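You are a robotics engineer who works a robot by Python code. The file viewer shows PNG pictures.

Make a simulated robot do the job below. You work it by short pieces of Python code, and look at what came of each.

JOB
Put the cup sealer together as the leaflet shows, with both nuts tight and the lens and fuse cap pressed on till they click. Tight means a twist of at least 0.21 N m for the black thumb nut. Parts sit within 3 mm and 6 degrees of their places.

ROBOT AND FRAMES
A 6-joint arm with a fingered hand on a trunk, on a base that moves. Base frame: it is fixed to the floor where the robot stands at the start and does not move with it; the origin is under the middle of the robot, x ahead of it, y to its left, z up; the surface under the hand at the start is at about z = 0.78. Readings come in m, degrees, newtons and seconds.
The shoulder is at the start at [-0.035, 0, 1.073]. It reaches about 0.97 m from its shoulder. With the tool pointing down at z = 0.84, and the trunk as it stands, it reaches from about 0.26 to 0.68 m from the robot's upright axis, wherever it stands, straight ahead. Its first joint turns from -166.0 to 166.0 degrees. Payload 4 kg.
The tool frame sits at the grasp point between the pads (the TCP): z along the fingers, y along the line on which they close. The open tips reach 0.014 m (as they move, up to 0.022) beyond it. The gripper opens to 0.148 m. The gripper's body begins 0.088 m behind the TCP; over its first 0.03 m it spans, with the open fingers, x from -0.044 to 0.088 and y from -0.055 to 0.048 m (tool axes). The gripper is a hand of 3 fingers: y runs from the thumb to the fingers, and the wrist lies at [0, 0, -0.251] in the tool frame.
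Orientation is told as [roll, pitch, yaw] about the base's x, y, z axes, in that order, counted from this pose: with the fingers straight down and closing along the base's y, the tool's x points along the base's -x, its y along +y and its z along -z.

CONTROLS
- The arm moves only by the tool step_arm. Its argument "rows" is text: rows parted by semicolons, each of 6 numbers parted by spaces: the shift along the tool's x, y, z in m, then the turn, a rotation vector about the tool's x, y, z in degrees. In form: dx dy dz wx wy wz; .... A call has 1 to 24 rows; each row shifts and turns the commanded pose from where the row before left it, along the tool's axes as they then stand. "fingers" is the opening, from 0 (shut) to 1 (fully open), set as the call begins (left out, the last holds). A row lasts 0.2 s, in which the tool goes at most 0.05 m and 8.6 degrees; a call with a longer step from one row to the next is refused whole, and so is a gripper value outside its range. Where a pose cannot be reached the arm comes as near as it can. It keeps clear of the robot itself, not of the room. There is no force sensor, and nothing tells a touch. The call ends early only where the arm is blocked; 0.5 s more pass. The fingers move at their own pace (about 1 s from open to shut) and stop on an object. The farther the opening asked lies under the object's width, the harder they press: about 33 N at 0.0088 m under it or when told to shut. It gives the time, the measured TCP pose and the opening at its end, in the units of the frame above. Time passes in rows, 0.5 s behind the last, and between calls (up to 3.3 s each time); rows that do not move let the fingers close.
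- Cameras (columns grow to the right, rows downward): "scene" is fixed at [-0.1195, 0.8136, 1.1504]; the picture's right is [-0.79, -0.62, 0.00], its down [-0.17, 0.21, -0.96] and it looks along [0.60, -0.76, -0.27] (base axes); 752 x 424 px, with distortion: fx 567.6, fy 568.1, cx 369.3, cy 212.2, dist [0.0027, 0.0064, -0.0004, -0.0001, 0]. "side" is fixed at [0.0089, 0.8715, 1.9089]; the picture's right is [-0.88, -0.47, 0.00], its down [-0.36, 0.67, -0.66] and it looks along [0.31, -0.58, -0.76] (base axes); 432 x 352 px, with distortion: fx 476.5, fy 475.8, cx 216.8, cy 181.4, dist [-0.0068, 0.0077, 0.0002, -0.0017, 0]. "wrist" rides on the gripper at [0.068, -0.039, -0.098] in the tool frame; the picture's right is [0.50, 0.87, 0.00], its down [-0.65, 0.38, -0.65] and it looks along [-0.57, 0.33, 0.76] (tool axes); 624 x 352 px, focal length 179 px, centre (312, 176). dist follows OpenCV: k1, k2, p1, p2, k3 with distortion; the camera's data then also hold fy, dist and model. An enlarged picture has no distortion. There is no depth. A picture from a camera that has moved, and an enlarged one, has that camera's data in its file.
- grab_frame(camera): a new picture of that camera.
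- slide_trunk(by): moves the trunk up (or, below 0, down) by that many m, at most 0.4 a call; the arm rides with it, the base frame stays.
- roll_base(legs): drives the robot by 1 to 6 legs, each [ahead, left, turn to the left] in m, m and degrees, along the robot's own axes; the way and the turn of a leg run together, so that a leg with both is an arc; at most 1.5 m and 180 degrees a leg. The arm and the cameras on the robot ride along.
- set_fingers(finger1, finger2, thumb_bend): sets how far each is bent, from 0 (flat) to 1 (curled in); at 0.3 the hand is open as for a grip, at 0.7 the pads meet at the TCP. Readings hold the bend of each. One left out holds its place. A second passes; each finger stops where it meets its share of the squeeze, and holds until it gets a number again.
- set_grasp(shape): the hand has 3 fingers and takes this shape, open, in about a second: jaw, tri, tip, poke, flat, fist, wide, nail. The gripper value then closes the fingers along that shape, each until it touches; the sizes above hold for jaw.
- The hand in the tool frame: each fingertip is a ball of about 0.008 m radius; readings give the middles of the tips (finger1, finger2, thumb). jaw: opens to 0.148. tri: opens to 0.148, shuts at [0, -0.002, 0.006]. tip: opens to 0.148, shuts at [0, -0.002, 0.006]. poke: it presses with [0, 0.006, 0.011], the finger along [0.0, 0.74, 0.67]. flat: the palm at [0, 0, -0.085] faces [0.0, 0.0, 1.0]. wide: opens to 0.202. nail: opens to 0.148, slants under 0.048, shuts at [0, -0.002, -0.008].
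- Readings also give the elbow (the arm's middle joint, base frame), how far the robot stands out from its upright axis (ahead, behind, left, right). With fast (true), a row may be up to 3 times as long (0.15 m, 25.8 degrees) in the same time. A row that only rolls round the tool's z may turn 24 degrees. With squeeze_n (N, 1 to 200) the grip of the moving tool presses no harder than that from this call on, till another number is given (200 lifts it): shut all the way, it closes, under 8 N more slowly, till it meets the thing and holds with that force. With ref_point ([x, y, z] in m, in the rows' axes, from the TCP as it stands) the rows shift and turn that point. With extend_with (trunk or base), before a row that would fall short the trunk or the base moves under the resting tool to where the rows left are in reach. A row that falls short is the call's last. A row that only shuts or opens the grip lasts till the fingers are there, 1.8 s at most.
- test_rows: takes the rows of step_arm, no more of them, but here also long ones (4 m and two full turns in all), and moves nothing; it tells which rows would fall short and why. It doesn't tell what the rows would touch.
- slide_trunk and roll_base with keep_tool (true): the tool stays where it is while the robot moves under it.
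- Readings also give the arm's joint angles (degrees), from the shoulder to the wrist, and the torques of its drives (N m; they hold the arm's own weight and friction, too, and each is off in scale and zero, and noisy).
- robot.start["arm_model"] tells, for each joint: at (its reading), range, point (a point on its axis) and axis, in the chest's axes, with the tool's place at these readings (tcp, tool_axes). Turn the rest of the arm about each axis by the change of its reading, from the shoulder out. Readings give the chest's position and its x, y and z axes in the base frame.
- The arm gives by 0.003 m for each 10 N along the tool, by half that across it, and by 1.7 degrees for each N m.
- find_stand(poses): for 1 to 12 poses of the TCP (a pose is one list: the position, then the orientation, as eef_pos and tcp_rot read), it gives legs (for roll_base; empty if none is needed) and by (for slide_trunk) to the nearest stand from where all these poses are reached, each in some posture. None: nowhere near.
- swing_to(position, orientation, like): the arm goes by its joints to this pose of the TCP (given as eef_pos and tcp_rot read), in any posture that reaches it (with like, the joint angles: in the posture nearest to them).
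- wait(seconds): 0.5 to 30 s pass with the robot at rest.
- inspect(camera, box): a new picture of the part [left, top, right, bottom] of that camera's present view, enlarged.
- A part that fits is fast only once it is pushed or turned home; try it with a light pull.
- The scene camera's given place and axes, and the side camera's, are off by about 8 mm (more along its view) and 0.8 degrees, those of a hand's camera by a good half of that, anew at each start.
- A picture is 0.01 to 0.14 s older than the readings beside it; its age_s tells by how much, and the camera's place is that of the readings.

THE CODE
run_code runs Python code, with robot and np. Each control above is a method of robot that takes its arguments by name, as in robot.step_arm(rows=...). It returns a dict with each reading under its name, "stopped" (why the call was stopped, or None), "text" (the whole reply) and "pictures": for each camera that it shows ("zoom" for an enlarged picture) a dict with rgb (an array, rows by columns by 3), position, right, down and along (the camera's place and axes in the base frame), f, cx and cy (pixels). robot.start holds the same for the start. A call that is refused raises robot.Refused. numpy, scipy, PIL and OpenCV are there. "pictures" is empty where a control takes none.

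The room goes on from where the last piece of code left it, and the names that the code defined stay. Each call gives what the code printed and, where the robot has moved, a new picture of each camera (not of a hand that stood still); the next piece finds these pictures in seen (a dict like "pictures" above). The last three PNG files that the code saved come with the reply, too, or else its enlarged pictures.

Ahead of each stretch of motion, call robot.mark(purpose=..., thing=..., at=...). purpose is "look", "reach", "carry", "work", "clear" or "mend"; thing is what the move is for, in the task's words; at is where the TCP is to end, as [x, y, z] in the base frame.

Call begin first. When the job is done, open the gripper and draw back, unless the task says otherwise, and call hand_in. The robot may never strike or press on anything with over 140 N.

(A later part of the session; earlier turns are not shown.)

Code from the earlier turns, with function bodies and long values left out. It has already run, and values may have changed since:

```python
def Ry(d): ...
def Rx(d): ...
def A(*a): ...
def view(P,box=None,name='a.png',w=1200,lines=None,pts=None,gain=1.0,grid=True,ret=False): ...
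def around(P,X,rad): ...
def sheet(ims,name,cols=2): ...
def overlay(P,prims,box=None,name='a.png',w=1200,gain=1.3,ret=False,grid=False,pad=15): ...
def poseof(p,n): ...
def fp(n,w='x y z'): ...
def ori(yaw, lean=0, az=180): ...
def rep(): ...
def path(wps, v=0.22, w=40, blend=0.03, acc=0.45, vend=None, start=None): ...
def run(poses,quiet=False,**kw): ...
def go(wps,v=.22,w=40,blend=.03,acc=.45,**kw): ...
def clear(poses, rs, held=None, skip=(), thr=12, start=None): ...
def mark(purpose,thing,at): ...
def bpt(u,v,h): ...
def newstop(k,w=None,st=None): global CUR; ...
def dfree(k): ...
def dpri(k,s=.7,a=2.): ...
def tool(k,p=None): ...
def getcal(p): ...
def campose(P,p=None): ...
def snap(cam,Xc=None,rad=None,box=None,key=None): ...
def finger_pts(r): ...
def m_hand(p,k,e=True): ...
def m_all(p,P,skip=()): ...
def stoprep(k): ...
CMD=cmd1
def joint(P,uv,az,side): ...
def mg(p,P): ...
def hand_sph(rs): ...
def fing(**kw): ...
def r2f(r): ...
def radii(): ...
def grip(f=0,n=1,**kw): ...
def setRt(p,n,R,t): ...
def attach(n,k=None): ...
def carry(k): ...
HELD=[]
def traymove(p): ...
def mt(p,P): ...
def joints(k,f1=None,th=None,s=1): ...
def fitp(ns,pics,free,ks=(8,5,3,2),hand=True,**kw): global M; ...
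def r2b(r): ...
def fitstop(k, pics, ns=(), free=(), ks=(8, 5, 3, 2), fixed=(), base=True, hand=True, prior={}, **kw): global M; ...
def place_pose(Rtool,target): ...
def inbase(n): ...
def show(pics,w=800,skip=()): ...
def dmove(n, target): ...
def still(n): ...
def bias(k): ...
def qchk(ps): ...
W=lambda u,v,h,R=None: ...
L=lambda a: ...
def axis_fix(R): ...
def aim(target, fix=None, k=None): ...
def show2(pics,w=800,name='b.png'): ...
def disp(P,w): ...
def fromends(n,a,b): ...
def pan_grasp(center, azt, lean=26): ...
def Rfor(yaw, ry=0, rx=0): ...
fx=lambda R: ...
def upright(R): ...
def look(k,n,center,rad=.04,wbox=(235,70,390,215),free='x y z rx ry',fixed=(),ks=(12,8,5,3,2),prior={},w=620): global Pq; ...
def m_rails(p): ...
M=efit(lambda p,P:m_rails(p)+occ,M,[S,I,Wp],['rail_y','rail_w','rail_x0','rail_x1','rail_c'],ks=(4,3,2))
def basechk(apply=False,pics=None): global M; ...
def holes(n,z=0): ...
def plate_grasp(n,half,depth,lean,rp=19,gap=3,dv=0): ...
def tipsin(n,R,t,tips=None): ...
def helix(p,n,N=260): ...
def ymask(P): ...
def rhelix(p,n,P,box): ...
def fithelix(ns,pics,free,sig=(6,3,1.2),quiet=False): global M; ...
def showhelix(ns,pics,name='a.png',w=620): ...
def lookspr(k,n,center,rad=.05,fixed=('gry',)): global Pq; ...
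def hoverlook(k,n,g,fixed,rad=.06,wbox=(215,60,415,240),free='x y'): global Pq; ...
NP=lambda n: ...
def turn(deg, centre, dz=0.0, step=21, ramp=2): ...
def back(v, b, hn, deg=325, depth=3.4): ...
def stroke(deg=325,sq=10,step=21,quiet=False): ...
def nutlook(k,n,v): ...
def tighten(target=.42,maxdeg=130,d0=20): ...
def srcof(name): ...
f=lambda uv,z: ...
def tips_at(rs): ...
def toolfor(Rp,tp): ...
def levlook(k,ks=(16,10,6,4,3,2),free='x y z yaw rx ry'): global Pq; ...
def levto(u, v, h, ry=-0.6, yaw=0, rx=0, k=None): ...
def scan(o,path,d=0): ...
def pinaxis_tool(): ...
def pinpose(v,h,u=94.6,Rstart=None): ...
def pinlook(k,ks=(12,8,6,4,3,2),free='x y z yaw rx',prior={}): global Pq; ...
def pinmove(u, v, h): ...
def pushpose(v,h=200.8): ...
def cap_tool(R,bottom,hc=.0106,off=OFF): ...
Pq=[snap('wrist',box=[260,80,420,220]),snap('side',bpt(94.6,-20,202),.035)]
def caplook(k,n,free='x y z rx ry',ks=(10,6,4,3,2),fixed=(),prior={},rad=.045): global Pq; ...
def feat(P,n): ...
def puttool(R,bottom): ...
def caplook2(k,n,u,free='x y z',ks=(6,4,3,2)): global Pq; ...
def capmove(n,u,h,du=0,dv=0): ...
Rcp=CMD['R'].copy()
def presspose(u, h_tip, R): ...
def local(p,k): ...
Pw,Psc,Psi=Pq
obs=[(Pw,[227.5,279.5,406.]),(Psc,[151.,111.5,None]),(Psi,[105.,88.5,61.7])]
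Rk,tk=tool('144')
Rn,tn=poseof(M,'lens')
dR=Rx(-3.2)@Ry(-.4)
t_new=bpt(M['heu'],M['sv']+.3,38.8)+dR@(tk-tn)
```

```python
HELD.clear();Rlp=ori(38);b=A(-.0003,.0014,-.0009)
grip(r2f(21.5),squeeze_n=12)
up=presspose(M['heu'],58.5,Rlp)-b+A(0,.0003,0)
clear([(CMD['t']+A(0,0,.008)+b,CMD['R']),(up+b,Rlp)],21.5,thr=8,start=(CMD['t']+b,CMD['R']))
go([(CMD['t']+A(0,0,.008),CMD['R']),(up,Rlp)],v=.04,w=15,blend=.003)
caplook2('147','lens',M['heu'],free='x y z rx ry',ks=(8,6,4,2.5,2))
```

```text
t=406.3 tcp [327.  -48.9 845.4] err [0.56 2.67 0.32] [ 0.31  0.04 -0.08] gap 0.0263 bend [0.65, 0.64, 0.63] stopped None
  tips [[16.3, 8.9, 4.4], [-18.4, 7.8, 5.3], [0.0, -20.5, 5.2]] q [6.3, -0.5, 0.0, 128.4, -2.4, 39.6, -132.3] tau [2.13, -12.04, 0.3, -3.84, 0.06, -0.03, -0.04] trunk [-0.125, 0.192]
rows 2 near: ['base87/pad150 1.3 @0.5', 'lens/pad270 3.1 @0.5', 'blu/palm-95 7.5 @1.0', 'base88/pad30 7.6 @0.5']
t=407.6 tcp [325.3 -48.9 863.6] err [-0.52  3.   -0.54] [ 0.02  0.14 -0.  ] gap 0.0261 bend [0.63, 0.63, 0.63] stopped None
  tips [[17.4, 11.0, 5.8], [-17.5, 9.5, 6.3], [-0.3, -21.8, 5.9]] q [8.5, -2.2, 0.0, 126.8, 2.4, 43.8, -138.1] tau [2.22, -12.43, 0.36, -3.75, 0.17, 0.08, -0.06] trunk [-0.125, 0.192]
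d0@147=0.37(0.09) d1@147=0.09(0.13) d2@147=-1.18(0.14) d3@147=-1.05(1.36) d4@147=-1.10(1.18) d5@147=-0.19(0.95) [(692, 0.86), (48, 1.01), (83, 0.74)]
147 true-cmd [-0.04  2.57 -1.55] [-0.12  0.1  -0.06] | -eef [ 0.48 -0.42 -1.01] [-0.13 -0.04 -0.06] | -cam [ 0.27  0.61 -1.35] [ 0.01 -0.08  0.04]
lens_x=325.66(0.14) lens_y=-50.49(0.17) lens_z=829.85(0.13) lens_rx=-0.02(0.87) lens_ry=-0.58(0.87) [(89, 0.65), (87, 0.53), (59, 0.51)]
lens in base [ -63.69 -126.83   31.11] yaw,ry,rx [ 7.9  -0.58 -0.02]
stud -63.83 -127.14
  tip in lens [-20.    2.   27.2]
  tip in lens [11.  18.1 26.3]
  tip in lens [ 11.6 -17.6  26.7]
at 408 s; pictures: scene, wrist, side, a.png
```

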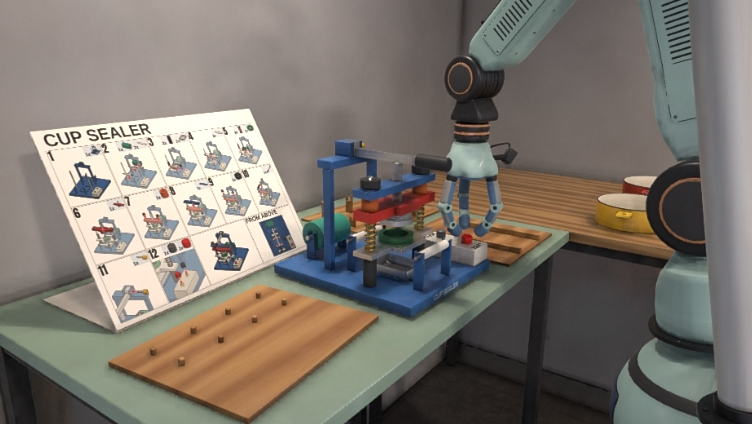

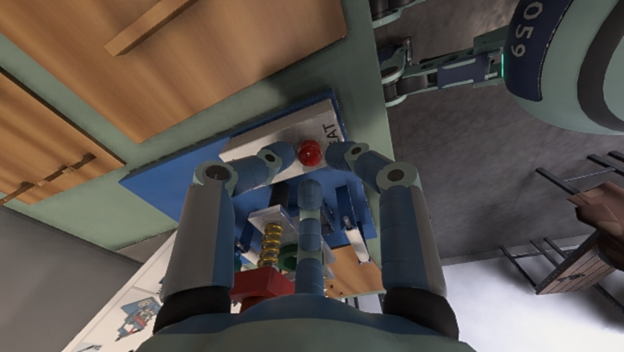

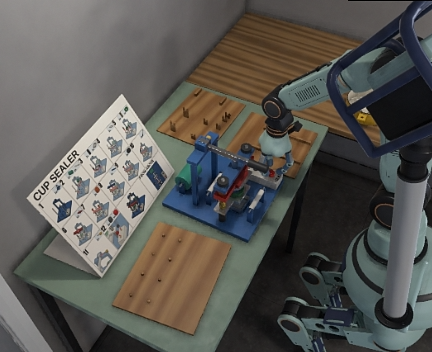

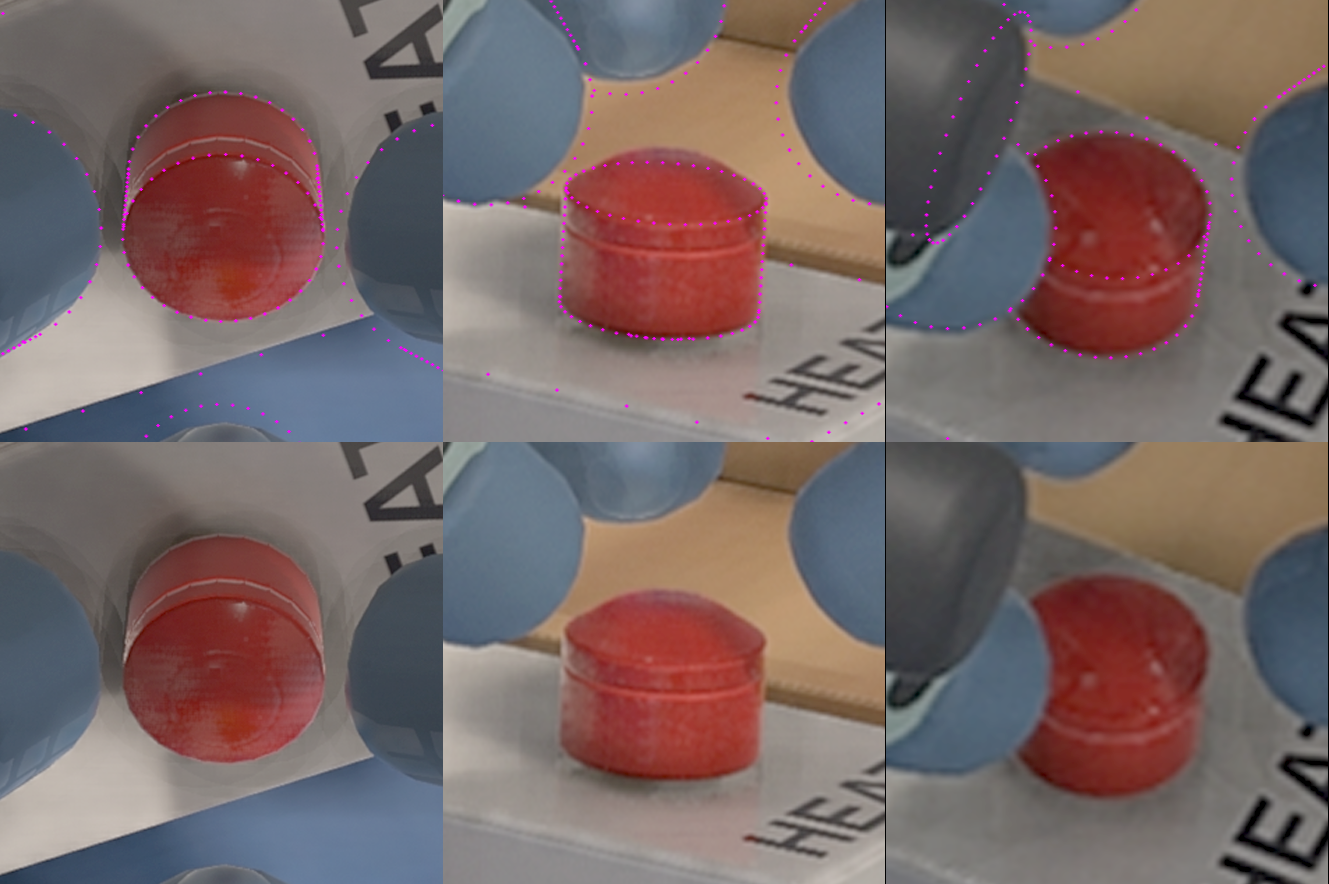

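```python
b=A(-.0002,.0019,-.0011)
up=presspose(M['heu'],58.5,Rlp)-b+A(0,.0003,0);dn=presspose(M['heu'],43.5,Rlp)-b+A(0,.0003,0)
mark('work','lens',dn)
ps=[(up,Rlp)]*2+path([(dn,Rlp)],v=.014,start=(up,Rlp))
run(ps,fingers=0,squeeze_n=15)
caplook2('148','lens',M['heu'],free='x y z',ks=(10,6,4,2.5,2))
```

```text
t=410.2 tcp [325.7 -50.3 858.9] err [-0.02  2.1   9.56] [-0.14  0.02  0.  ] gap 0.0 bend [0.7, 0.7, 0.7] stopped None
  tips [[5.7, 5.3, 6.1], [-6.1, 3.9, 4.8], [0.4, -5.7, 6.0]] q [8.6, -1.7, 0.0, 127.1, 2.4, 42.8, -138.2] tau [0.72, -1.7, 0.22, 2.89, 0.56, -0.19, -0.06] trunk [-0.125, 0.192]
d0@148=0.32(0.09) d1@148=-0.28(0.13) d2@148=-0.14(0.14) d3@148=0.09(1.37) d4@148=-0.91(1.35) d5@148=1.41(0.99) [(549, 1.07), (61, 0.88), (66, 0.92)]
148 true-cmd [-0.18  1.62  8.9 ] [-0.16 -0.05  0.06] | -eef [-0.16 -0.48 -0.66] [-0.02 -0.07  0.06] | -cam [ 0.8  -0.08  0.38] [ 0.03 -0.04  0.1 ]
lens_x=325.51(0.17) lens_y=-50.41(0.19) lens_z=828.82(0.15) [(21, 0.68), (58, 0.44), (32, 0.42)]
lens in base [ -63.84 -126.75   30.08] yaw,ry,rx [ 7.9  -0.58 -0.02]
stud -63.83 -127.14
  tip in lens [-7.4  1.3 23.4]
  tip in lens [ 3.6  6.  24.6]
  tip in lens [ 2.7 -5.5 23.4]
at 410 s; pictures: scene, wrist, side, a.png
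```

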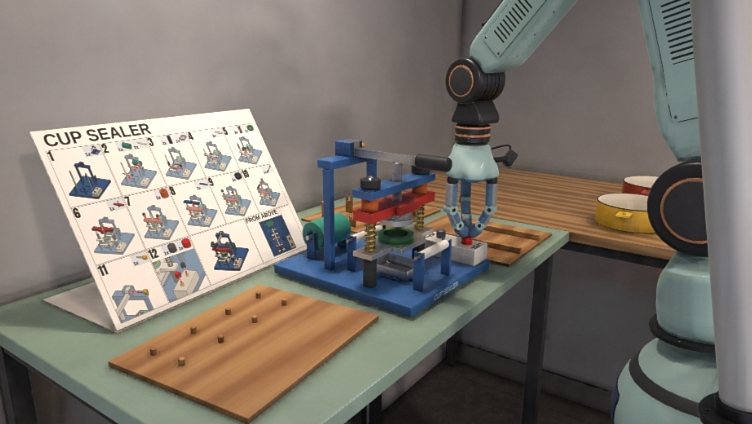

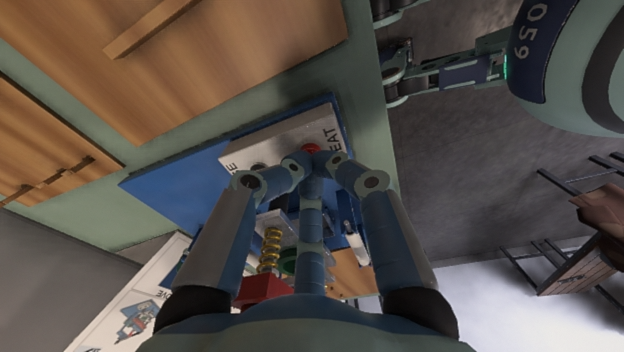

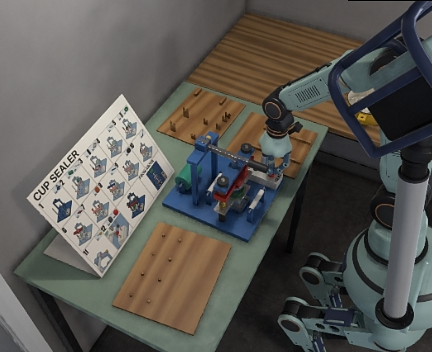

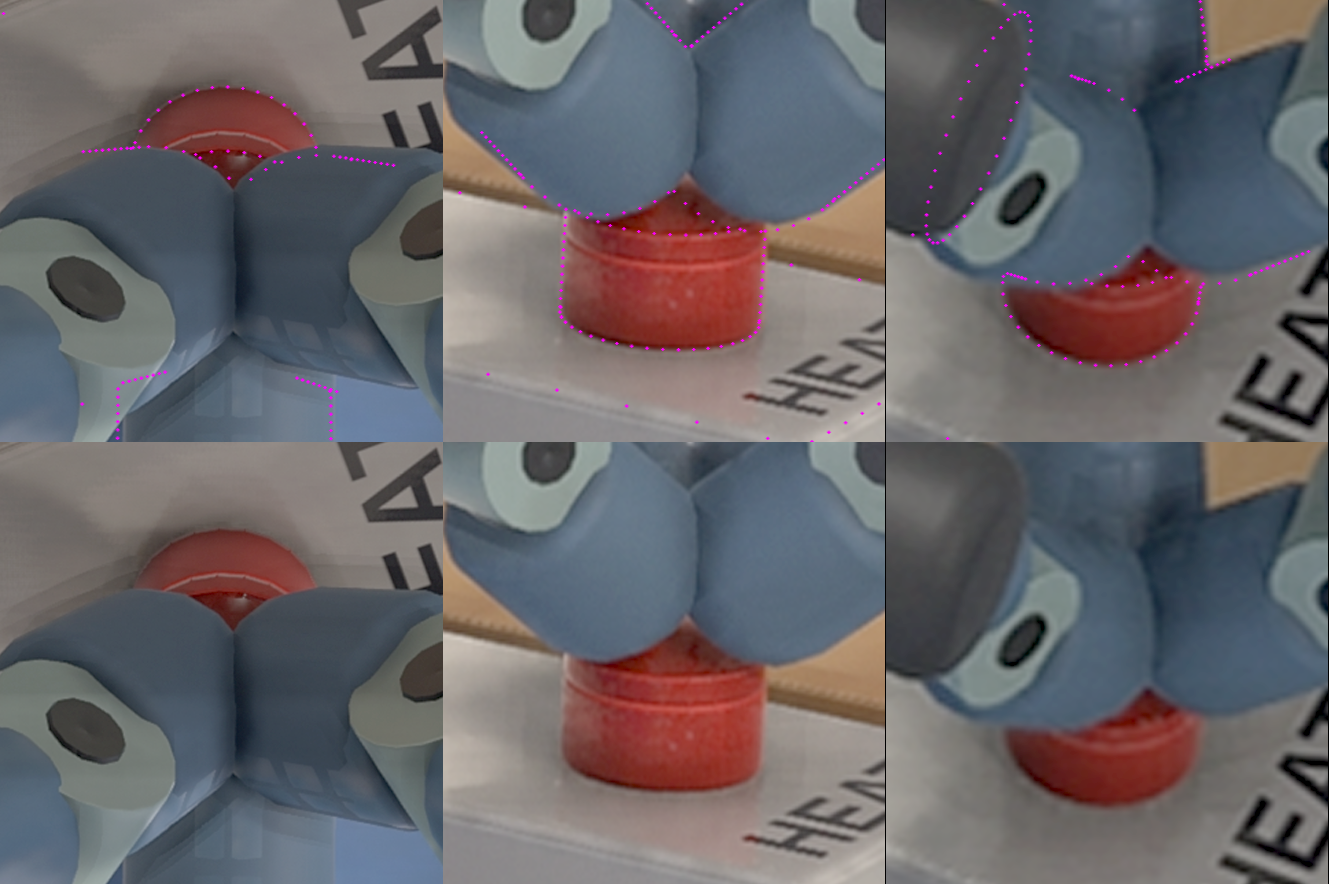

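```python
go([(up,Rlp)],v=.03,quiet=True)
caplook2('149','lens',M['heu'],free='x y z',ks=(6,4,2.5,2))
def heights(tag):
    Pz=[snap('scene',bpt(-38,-127,38),.045,key='z5')]
    fitp(['cap','lens'],Pz,fp('cap','z')+fp('lens','z'),ks=(5,3,2));inbase('cap');inbase('lens')
    P=Pz[0];H_,W_=P['rgb'].shape[:2];view(P,[0,H_//4,W_,3*H_//4],name='b.png',w=1500,gain=1.5,grid=False)
heights('a')
```

```text
d0@149=-0.17(0.09) d1@149=0.00(0.11) d2@149=-0.60(0.12) d3@149=-1.28(1.36) d4@149=-0.44(1.32) d5@149=2.76(0.97) [(571, 0.89), (69, 0.74), (64, 0.91)]
149 true-cmd [-0.43  2.38 -0.74] [-0.17  0.22  0.13] | -eef [-0.9  -0.32 -0.4 ] [-0.06 -0.08  0.13] | -cam [ 0.56  0.32 -0.79] [-0.08  0.03  0.19]
lens_x=325.54(0.12) lens_y=-50.57(0.16) lens_z=828.74(0.14) [(42, 0.87), (78, 0.43), (38, 0.32)]
lens in base [ -63.81 -126.91   30.  ] yaw,ry,rx [ 7.9  -0.58 -0.02]
stud -63.83 -127.14
  tip in lens [-7.9  2.8 27.2]
  tip in lens [ 3.5  8.9 28.8]
  tip in lens [ 2.6 -4.6 28.8]
cap_z=829.94(0.16) lens_z=828.60(0.15) [(163, 0.49)]
cap in base [ -11.8  -126.74   31.2 ] yaw,ry,rx [30.02 -1.08 -1.21]
lens in base [ -63.81 -126.91   29.86] yaw,ry,rx [ 7.9  -0.58 -0.02]
at 411 s; pictures: scene, wrist, side, a.png, b.png
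```

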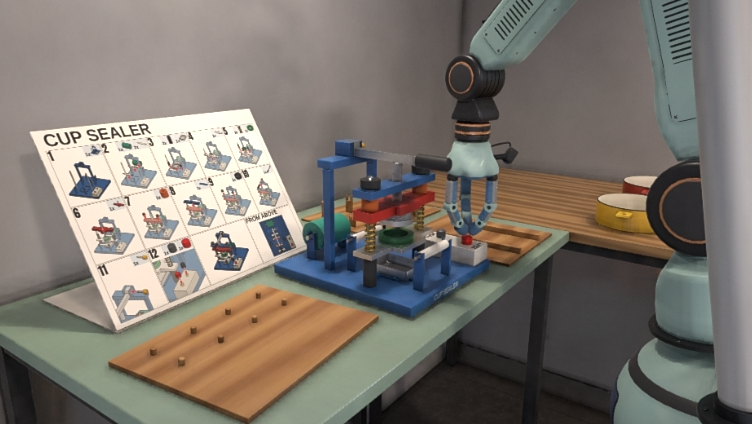

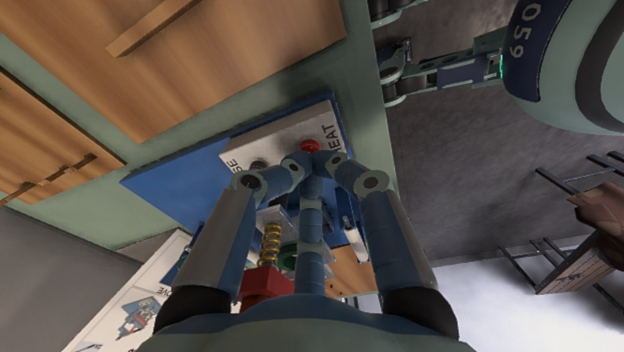

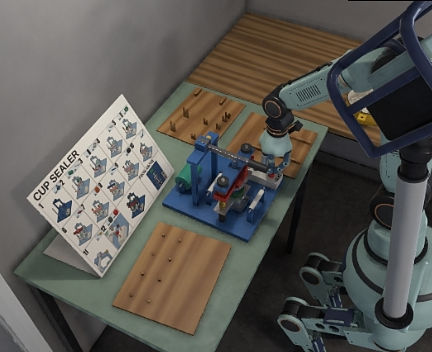

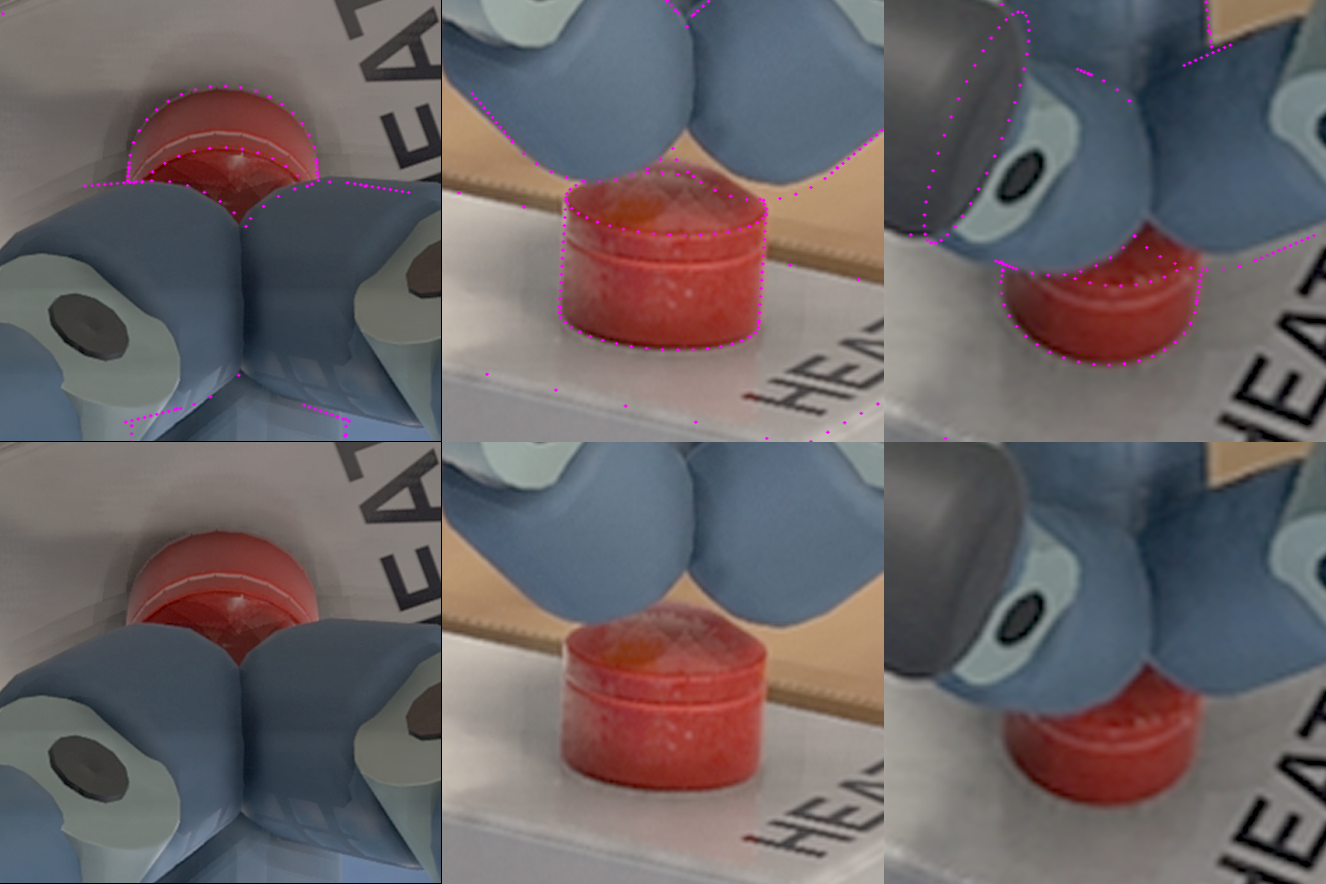

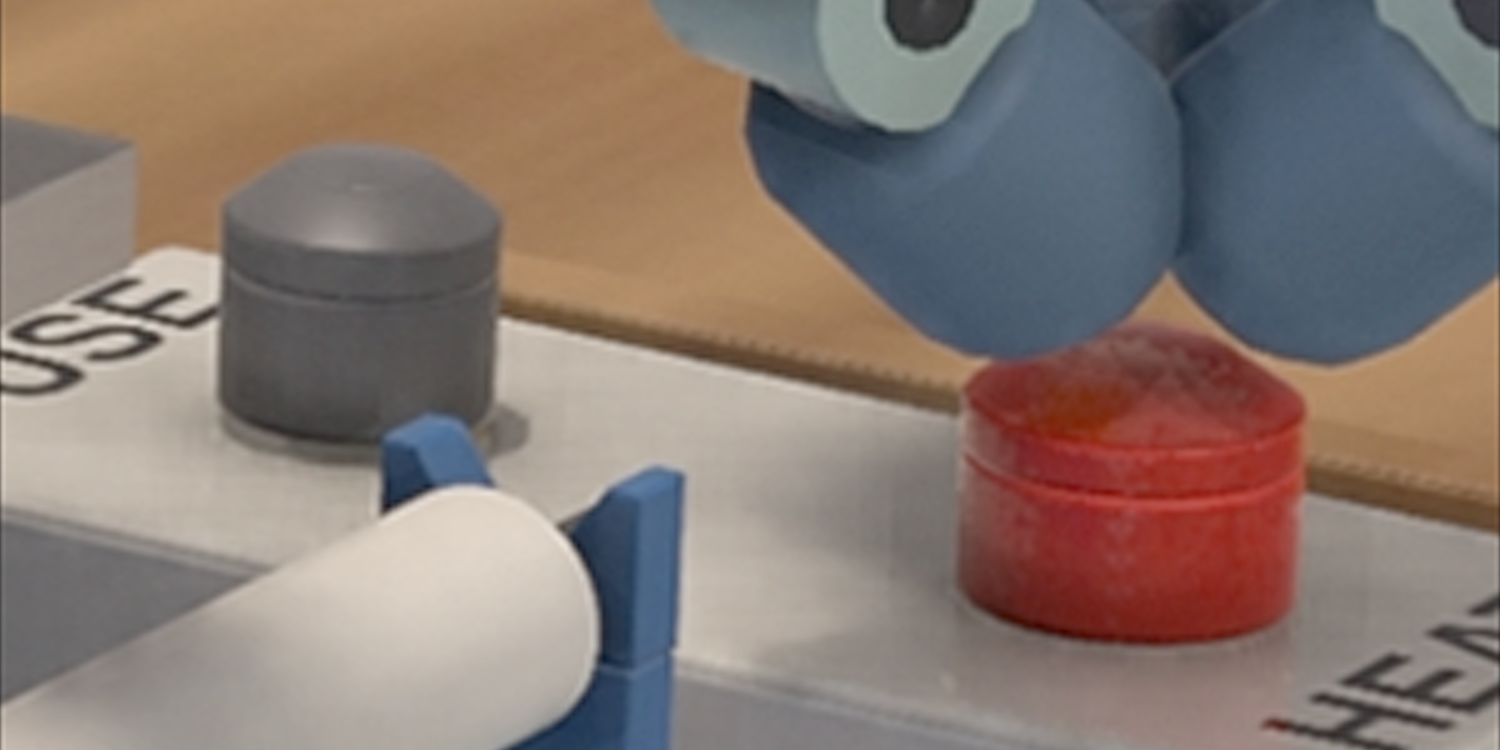

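```python
b=A(-.0003,.0018,-.0009)
gt=bpt(M['heu'],M['sv']+.3,29.6+11.0+6)
run([(CMD['t'].copy(),Rlp)]+path([(gt-b,Rlp)],v=.04),fingers=r2f(21.5))
grip(0,squeeze_n=15)
go([(CMD['t']+A(0,0,.003),Rlp)],v=.008)
caplook2('150','lens',M['heu'],free='x y z',ks=(8,6,4,2.5,2))
```

```text
t=413.1 tcp [325.9 -50.3 846.7] err [0.08 2.   0.46] [-0.03  0.36 -0.  ] gap 0.0278 bend [0.63, 0.63, 0.62] stopped None
  tips [[18.0, 10.7, 5.1], [-18.2, 11.4, 6.2], [1.2, -21.3, 5.7]] q [8.8, -0.4, 0.0, 127.9, 2.6, 40.9, -138.6] tau [1.57, -12.87, 0.18, -3.78, 0.04, -0.02, 0.01] trunk [-0.125, 0.192]
t=414.2 tcp [325.9 -50.  846.8] err [0.08 2.3  0.56] [-0.11  0.3  -0.  ] gap 0.0153 bend [0.66, 0.65, 0.66] stopped None
  tips [[12.9, 8.4, 4.7], [-14.1, 8.2, 6.1], [0.2, -14.2, 5.6]] q [8.8, -0.4, 0.0, 127.9, 2.6, 40.9, -138.6] tau [2.48, -12.24, 0.43, -3.77, -0.03, -0.01, -0.05] trunk [-0.125, 0.192]
t=415.1 tcp [325.3 -51.2 848.2] err [-0.52  1.1  -1.04] [-0.03  0.36 -0.  ] gap 0.0156 bend [0.67, 0.66, 0.66] stopped None
  tips [[12.5, 7.3, 5.8], [-14.1, 8.2, 6.1], [-0.1, -14.0, 5.5]] q [8.8, -0.5, 0.0, 127.9, 2.6, 41.1, -138.6] tau [2.0, -14.6, 0.07, -5.56, -0.01, -0.03, 0.01] trunk [-0.125, 0.192]
d0@150=0.52(0.09) d1@150=-0.26(0.11) d2@150=-1.23(0.13) d3@150=-1.15(1.29) d4@150=-1.40(1.28) d5@150=1.13(0.96) [(610, 0.98), (63, 0.93), (73, 0.67)]
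150 true-cmd [-0.33  0.69 -2.37] [-0.15  0.22  0.08] | -eef [ 0.19 -0.41 -1.33] [-0.12 -0.14  0.08] | -cam [ 0.86 -0.12 -1.13] [-0.01 -0.02  0.05]
lens_x=325.68(0.21) lens_y=-50.26(0.17) lens_z=828.79(0.17) [(24, 0.7), (26, 0.16), (23, 0.42)]
lens in base [ -63.67 -126.6    30.05] yaw,ry,rx [ 7.9  -0.58 -0.02]
stud -63.83 -127.14
  tip in lens [-14.8  -1.2  12.5]
  tip in lens [ 7.8 12.8 11.8]
  tip in lens [  6.8 -13.4  12.5]
at 415 s; pictures: scene, wrist, side, a.png
```

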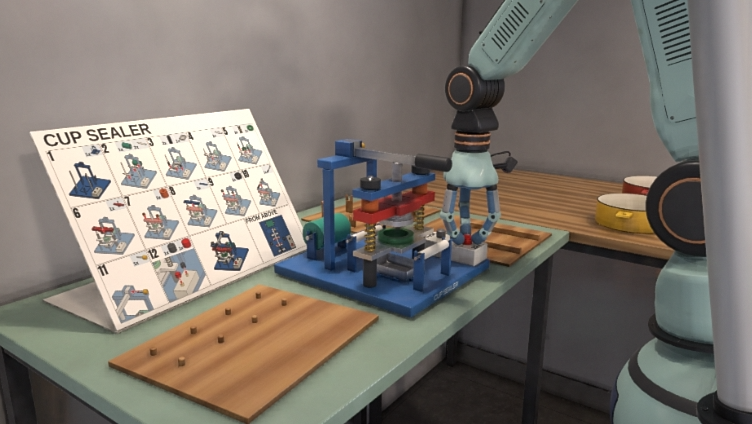

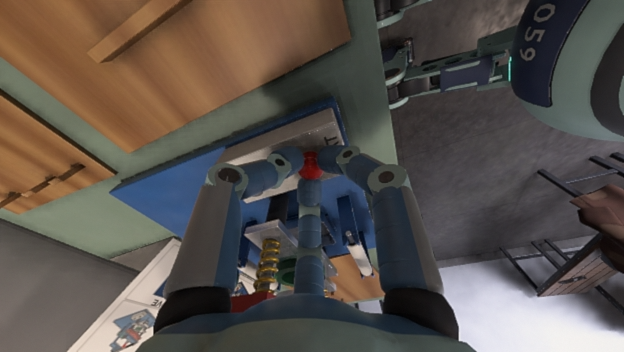

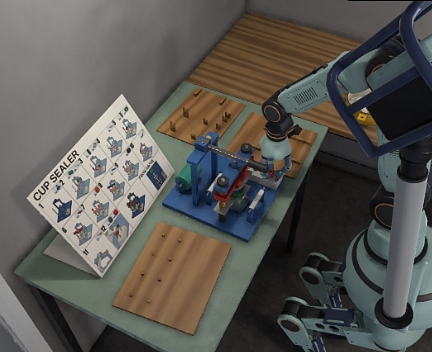

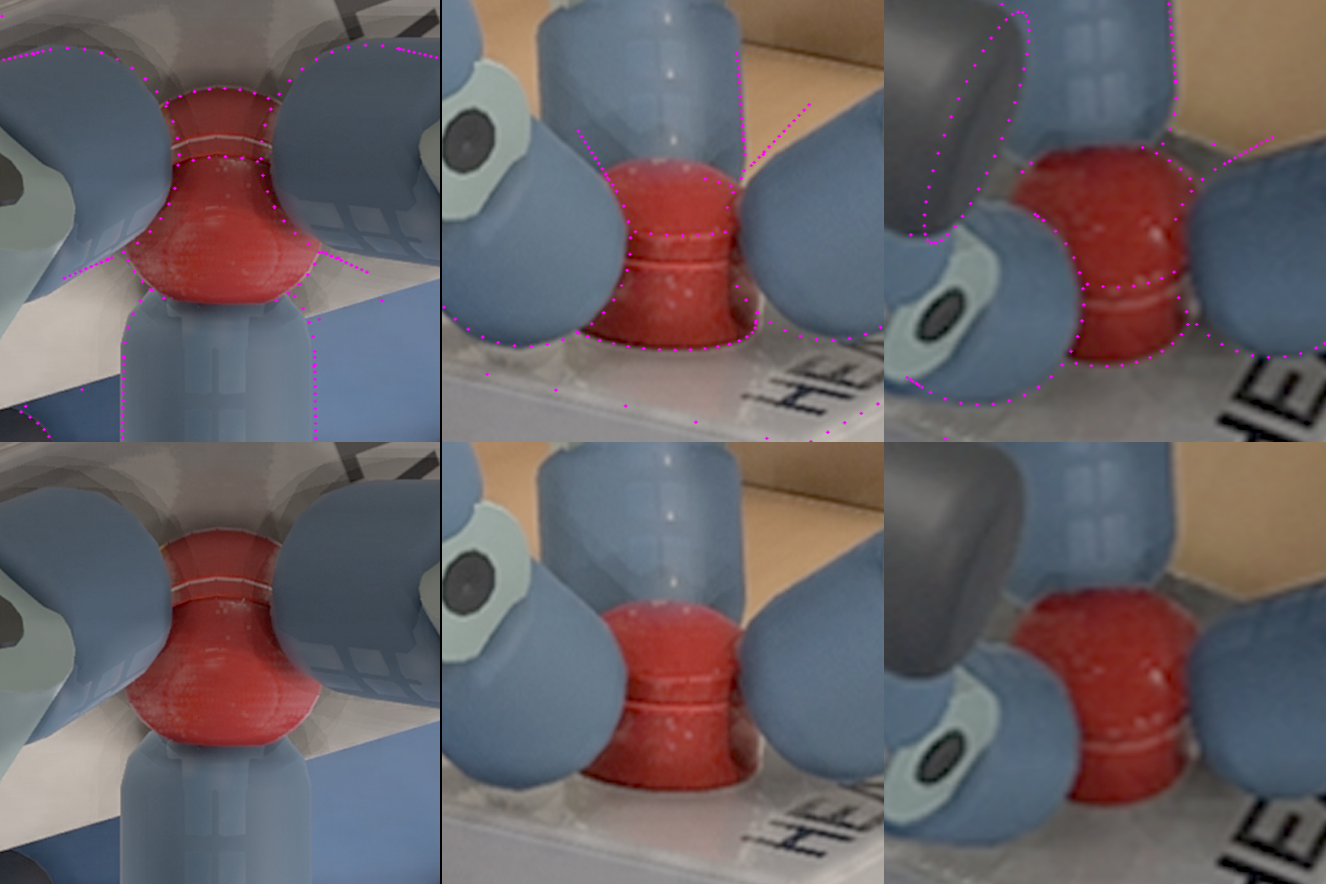

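```python
b=A(-.0007,.0008,-.0008)
gt=cap_tool(Rcp,bpt(M['fuu'],M['sv']+.4,29.6),.0128,off=.0003)
t0=CMD['t'].copy()
ps=path([(t0+A(0,-.001,.02),Rlp,.06),(bpt(-45,-141,73),ori(12,6,270)),(gt-b+A(0,-.003,.024),Rcp),(gt-b,Rcp,.04)],v=.1,w=45,blend=[.006,.015,.008])
clear([(t+b,R) for t,R in ps],20.5,thr=12,start=(t0+b,Rlp));qchk(ps)
```

```text
rows 10 near: ['red/knuckle150 -5.8 @3.5', 'base87/pad270 -1.4 @10.0', 'lens/pad150 2.1 @0.5', 'blu/palm-95 2.2 @10.0', 'cap/pad30 3.5 @10.0', 'base89/pad270 7.6 @10.0', 'nutB/palm-95 8.0 @9.0', 'base88/pad150 8.7 @0.5', 'slB/palm-95 10.1 @10.0']
q min [   9.   -3.    0.  116.    3.   43. -139.    0.] max [  14.    7.    0.  127.   13.   50. -111.    0.] max step [2. 2. 0. 3. 3. 2. 7. 0.]
at 415 s; pictures: none, as the robot has not moved
```

```python
ps=path([(t0+A(0,-.002,.02),Rlp,.06),(bpt(-58,-155,74),ori(20,4,270)),(bpt(-14,-150,74),Rcp),(gt-b+A(0,-.002,.02),Rcp,.06),(gt-b,Rcp,.04)],v=.11,w=45,blend=[.005,.012,.012,.005])
clear([(t+b,R) for t,R in ps],21,thr=12,start=(t0+b,Rlp));qchk(ps)
```

```text
rows 11 near: ['base87/pad270 -1.5 @11.0', 'blu/palm-95 2.2 @11.0', 'lens/pad150 2.3 @0.5', 'cap/pad30 4.0 @11.0', 'red/knuckle150 5.2 @3.0', 'nutB/palm-95 7.8 @10.0', 'base89/pad270 8.1 @11.0', 'base88/pad150 8.8 @0.5', 'slB/palm-95 10.1 @11.0']
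q min [   9.   -3.   -0.  116.    3.   43. -139.    0.] max [  16.    7.    0.  127.   13.   50. -111.    0.] max step [3. 2. 0. 4. 3. 2. 8. 0.]
at 415 s; pictures: none, as the robot has not moved
```

```python
mark('clear','lens',t0+A(0,0,.02));grip(r2f(21),squeeze_n=15)
mark('mend','fuse cap',gt);run(ps)
grip(0,squeeze_n=22)
caplook2('151','cap',M['fuu'],free='x y z',ks=(6,4,2.5,2))
```

```text
t=416.2 tcp [324.9 -50.6 850.8] err [-0.92  1.7   1.56] [-0.04  0.22 -0.  ] gap 0.0256 bend [0.64, 0.63, 0.63] stopped None
  tips [[17.2, 10.6, 5.5], [-17.6, 11.0, 6.8], [0.0, -19.5, 6.6]] q [8.8, -0.7, 0.0, 127.7, 2.6, 41.4, -138.6] tau [2.14, -11.92, 0.19, -3.98, 0.18, -0.02, -0.04] trunk [-0.125, 0.192]
Traceback (most recent call last):
  File "code257", line 2, in <module>
    mark('mend','fuse cap',gt);run(ps)
                               ~~~^^^^
Refused: row 4 steps farther than a row can; nothing moved
at 416 s; pictures: scene, wrist, side
```

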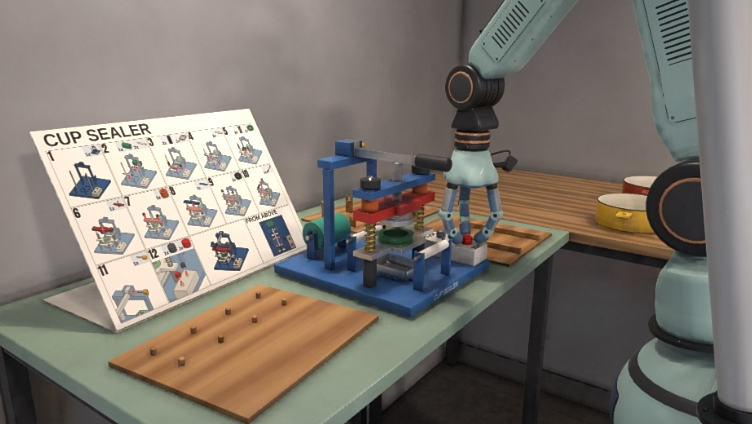

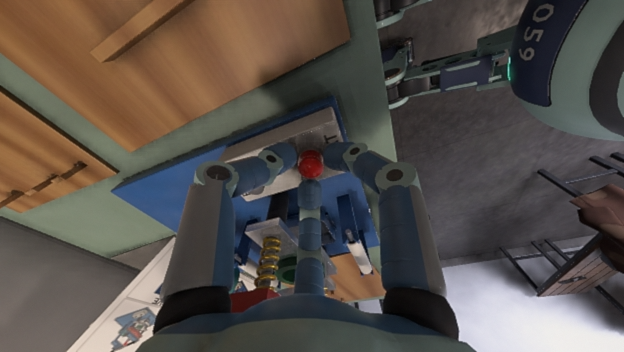

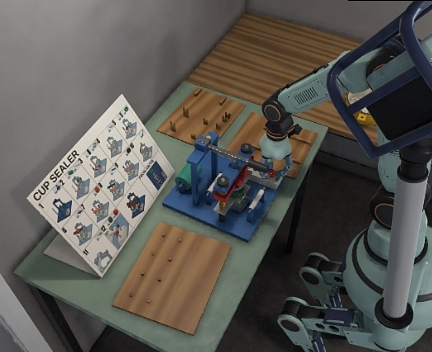

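```python
ps=path([(t0+A(0,-.002,.02),Rlp,.06),(bpt(-58,-155,74),ori(20,4,270)),(bpt(-14,-150,74),Rcp),(gt-b+A(0,-.002,.02),Rcp,.06),(gt-b,Rcp,.04)],v=.10,w=38,blend=[.005,.012,.012,.005])
clear([(t+b,R) for t,R in ps],21,thr=8,start=(t0+b,Rlp))
run(ps)
grip(0,squeeze_n=22)
caplook2('151','cap',M['fuu'],free='x y z',ks=(6,4,2.5,2))
```

```text
rows 12 near: ['base87/pad270 -1.5 @12.0', 'lens/pad150 2.2 @0.5', 'blu/palm-95 2.2 @12.0', 'cap/pad30 4.0 @12.0', 'red/knuckle150 5.4 @3.5', 'nutB/palm-95 7.8 @10.5']
t=419.1 tcp [377.8 -52.6 847.9] err [-0.34 -0.56  0.04] [-0.2 -0.  -0.1] gap 0.0265 bend [0.64, 0.63, 0.63] stopped None
  tips [[17.2, 10.6, 5.5], [-17.6, 11.0, 6.8], [0.1, -21.1, 6.2]] q [12.1, 6.6, 0.0, 117.8, 12.8, 46.1, -111.0] tau [1.7, -15.45, 0.32, -3.9, 0.22, -0.01, 0.02] trunk [-0.125, 0.192]
t=420.2 tcp [378.  -52.2 847.5] err [-0.14 -0.16 -0.36] [-0.2 -0.1  0.1] gap 0.0132 bend [0.67, 0.67, 0.67] stopped None
  tips [[11.9, 5.9, 4.5], [-12.0, 7.4, 5.8], [0.5, -12.9, 4.1]] q [12.0, 6.6, 0.0, 117.9, 12.8, 46.0, -111.0] tau [2.07, -14.69, 0.17, -4.16, 0.1, 0.18, -0.08] trunk [-0.125, 0.192]
d0@151=0.21(0.05) d1@151=0.64(0.11) d2@151=-0.25(0.13) d3@151=-0.19(1.02) d4@151=1.09(0.98) d5@151=0.34(0.53) [(787, 0.98), (49, 1.1), (40, 0.99)]
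151 true-cmd [-1.19  0.78 -0.96] [-0.22  0.03  0.05] | -eef [-1.05  0.94 -0.6 ] [-0.02  0.13 -0.05] | -cam [1.47 0.35 0.1 ] [ 0.   -0.01  0.09]
cap_x=377.49(0.26) cap_y=-50.25(0.23) cap_z=829.94(0.20) [(19, 1.54), (27, 0.55), (10, 0.14)]
cap in base [ -11.86 -126.77   31.2 ] yaw,ry,rx [30.02 -1.08 -1.21]
stud -11.91 -127.14
  tip in cap [-7.8 10.6 13.6]
  tip in cap [13.7  0.1 11.8]
  tip in cap [ -7.4 -11.3  11.3]
at 420 s; pictures: scene, wrist, side, a.png
```

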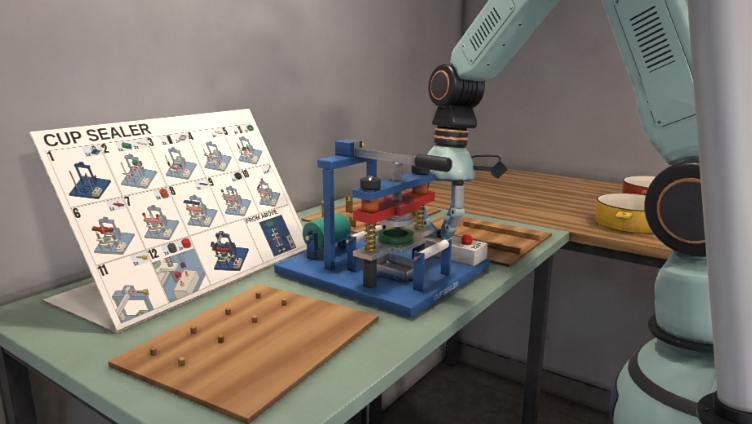

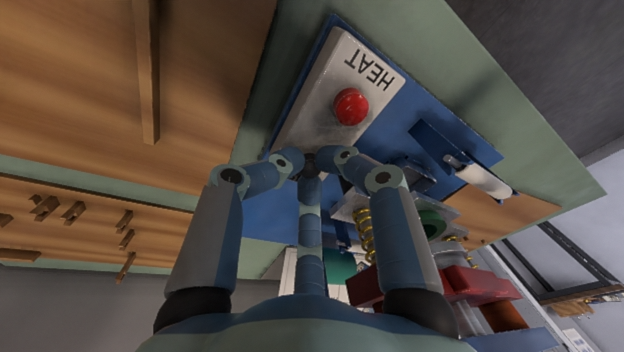

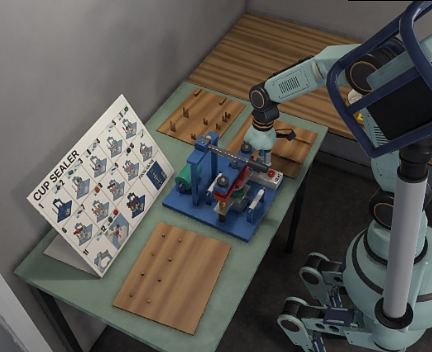

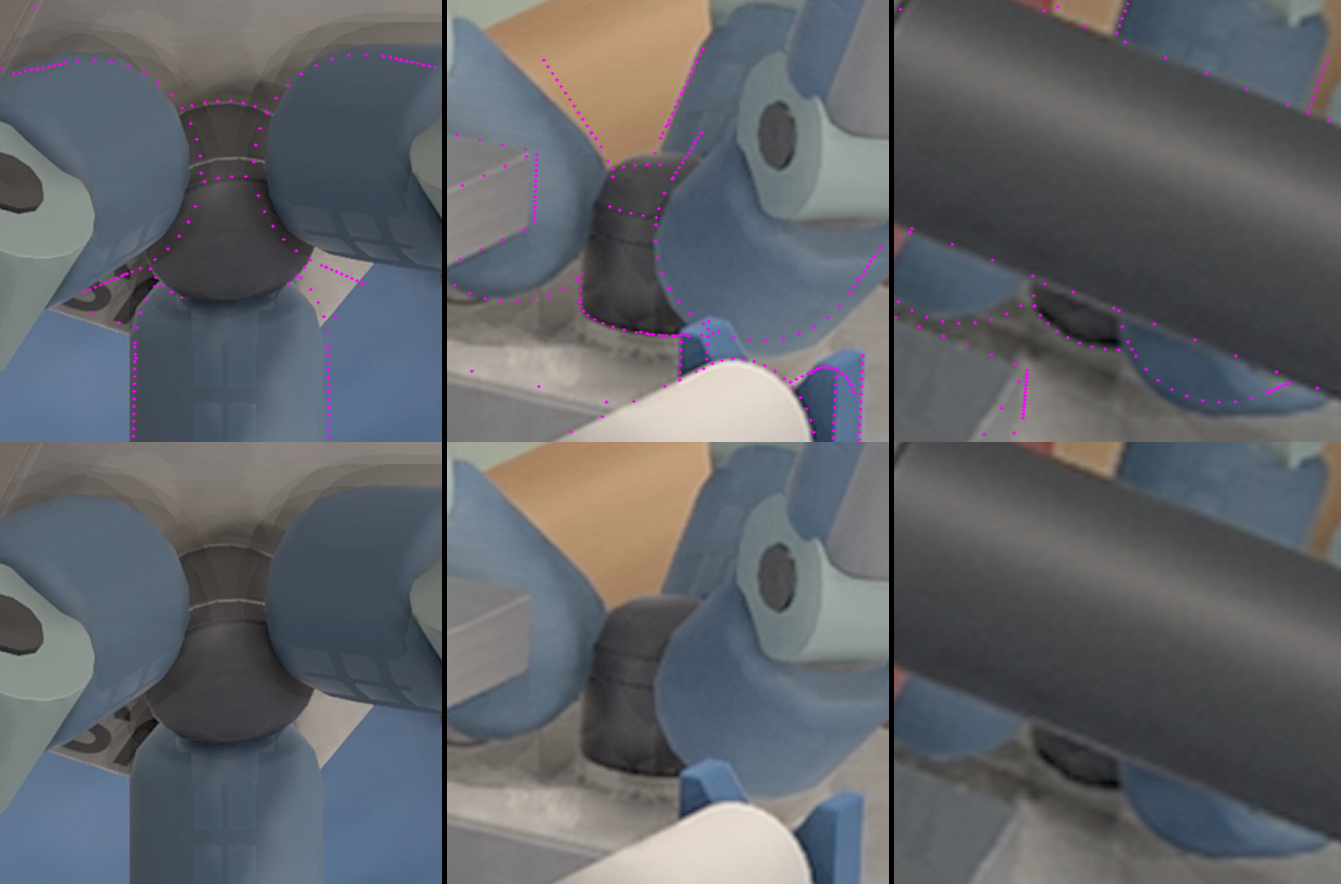

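```python
go([(CMD['t']+A(0,0,.004),Rcp)],v=.008)
caplook2('152','cap',M['fuu'],free='x y z',ks=(14,10,6,4,2.5,2))
```

```text
t=421.1 tcp [378.4 -50.2 852.6] err [0.26 1.84 0.74] [-0.2 -0.1  0.1] gap 0.0138 bend [0.68, 0.67, 0.66] stopped None
  tips [[11.9, 5.9, 4.5], [-12.1, 7.2, 5.2], [0.5, -12.9, 4.1]] q [12.0, 6.2, 0.0, 117.6, 12.6, 46.6, -110.8] tau [2.16, -14.86, 0.43, -4.51, 0.23, 0.14, -0.04] trunk [-0.125, 0.192]
d0@152=-1.20(0.07) d1@152=-0.65(0.10) d2@152=-0.87(0.13) d3@152=-0.64(1.21) d4@152=0.30(1.00) d5@152=1.30(0.65) [(876, 1.06), (57, 0.98), (36, 0.87)]
152 true-cmd [-0.9   0.76 -1.29] [-0.29 -0.08  0.11] | -eef [-1.15 -1.08 -2.04] [-0.09  0.02  0.01] | -cam [-1.24 -0.22  0.29] [0.02 0.01 0.14]
cap_x=378.49(0.35) cap_y=-52.51(0.50) cap_z=830.95(0.38) [(13, 1.01), (22, 0.45), (9, 1.09)]
cap in base [ -10.86 -129.04   32.21] yaw,ry,rx [30.02 -1.08 -1.21]
stud -11.91 -127.14
  tip in cap [-7.3 12.8 16.2]
  tip in cap [14.2  2.1 15.1]
  tip in cap [-6.8 -9.1 14. ]
at 421 s; pictures: scene, wrist, side, a.png
```

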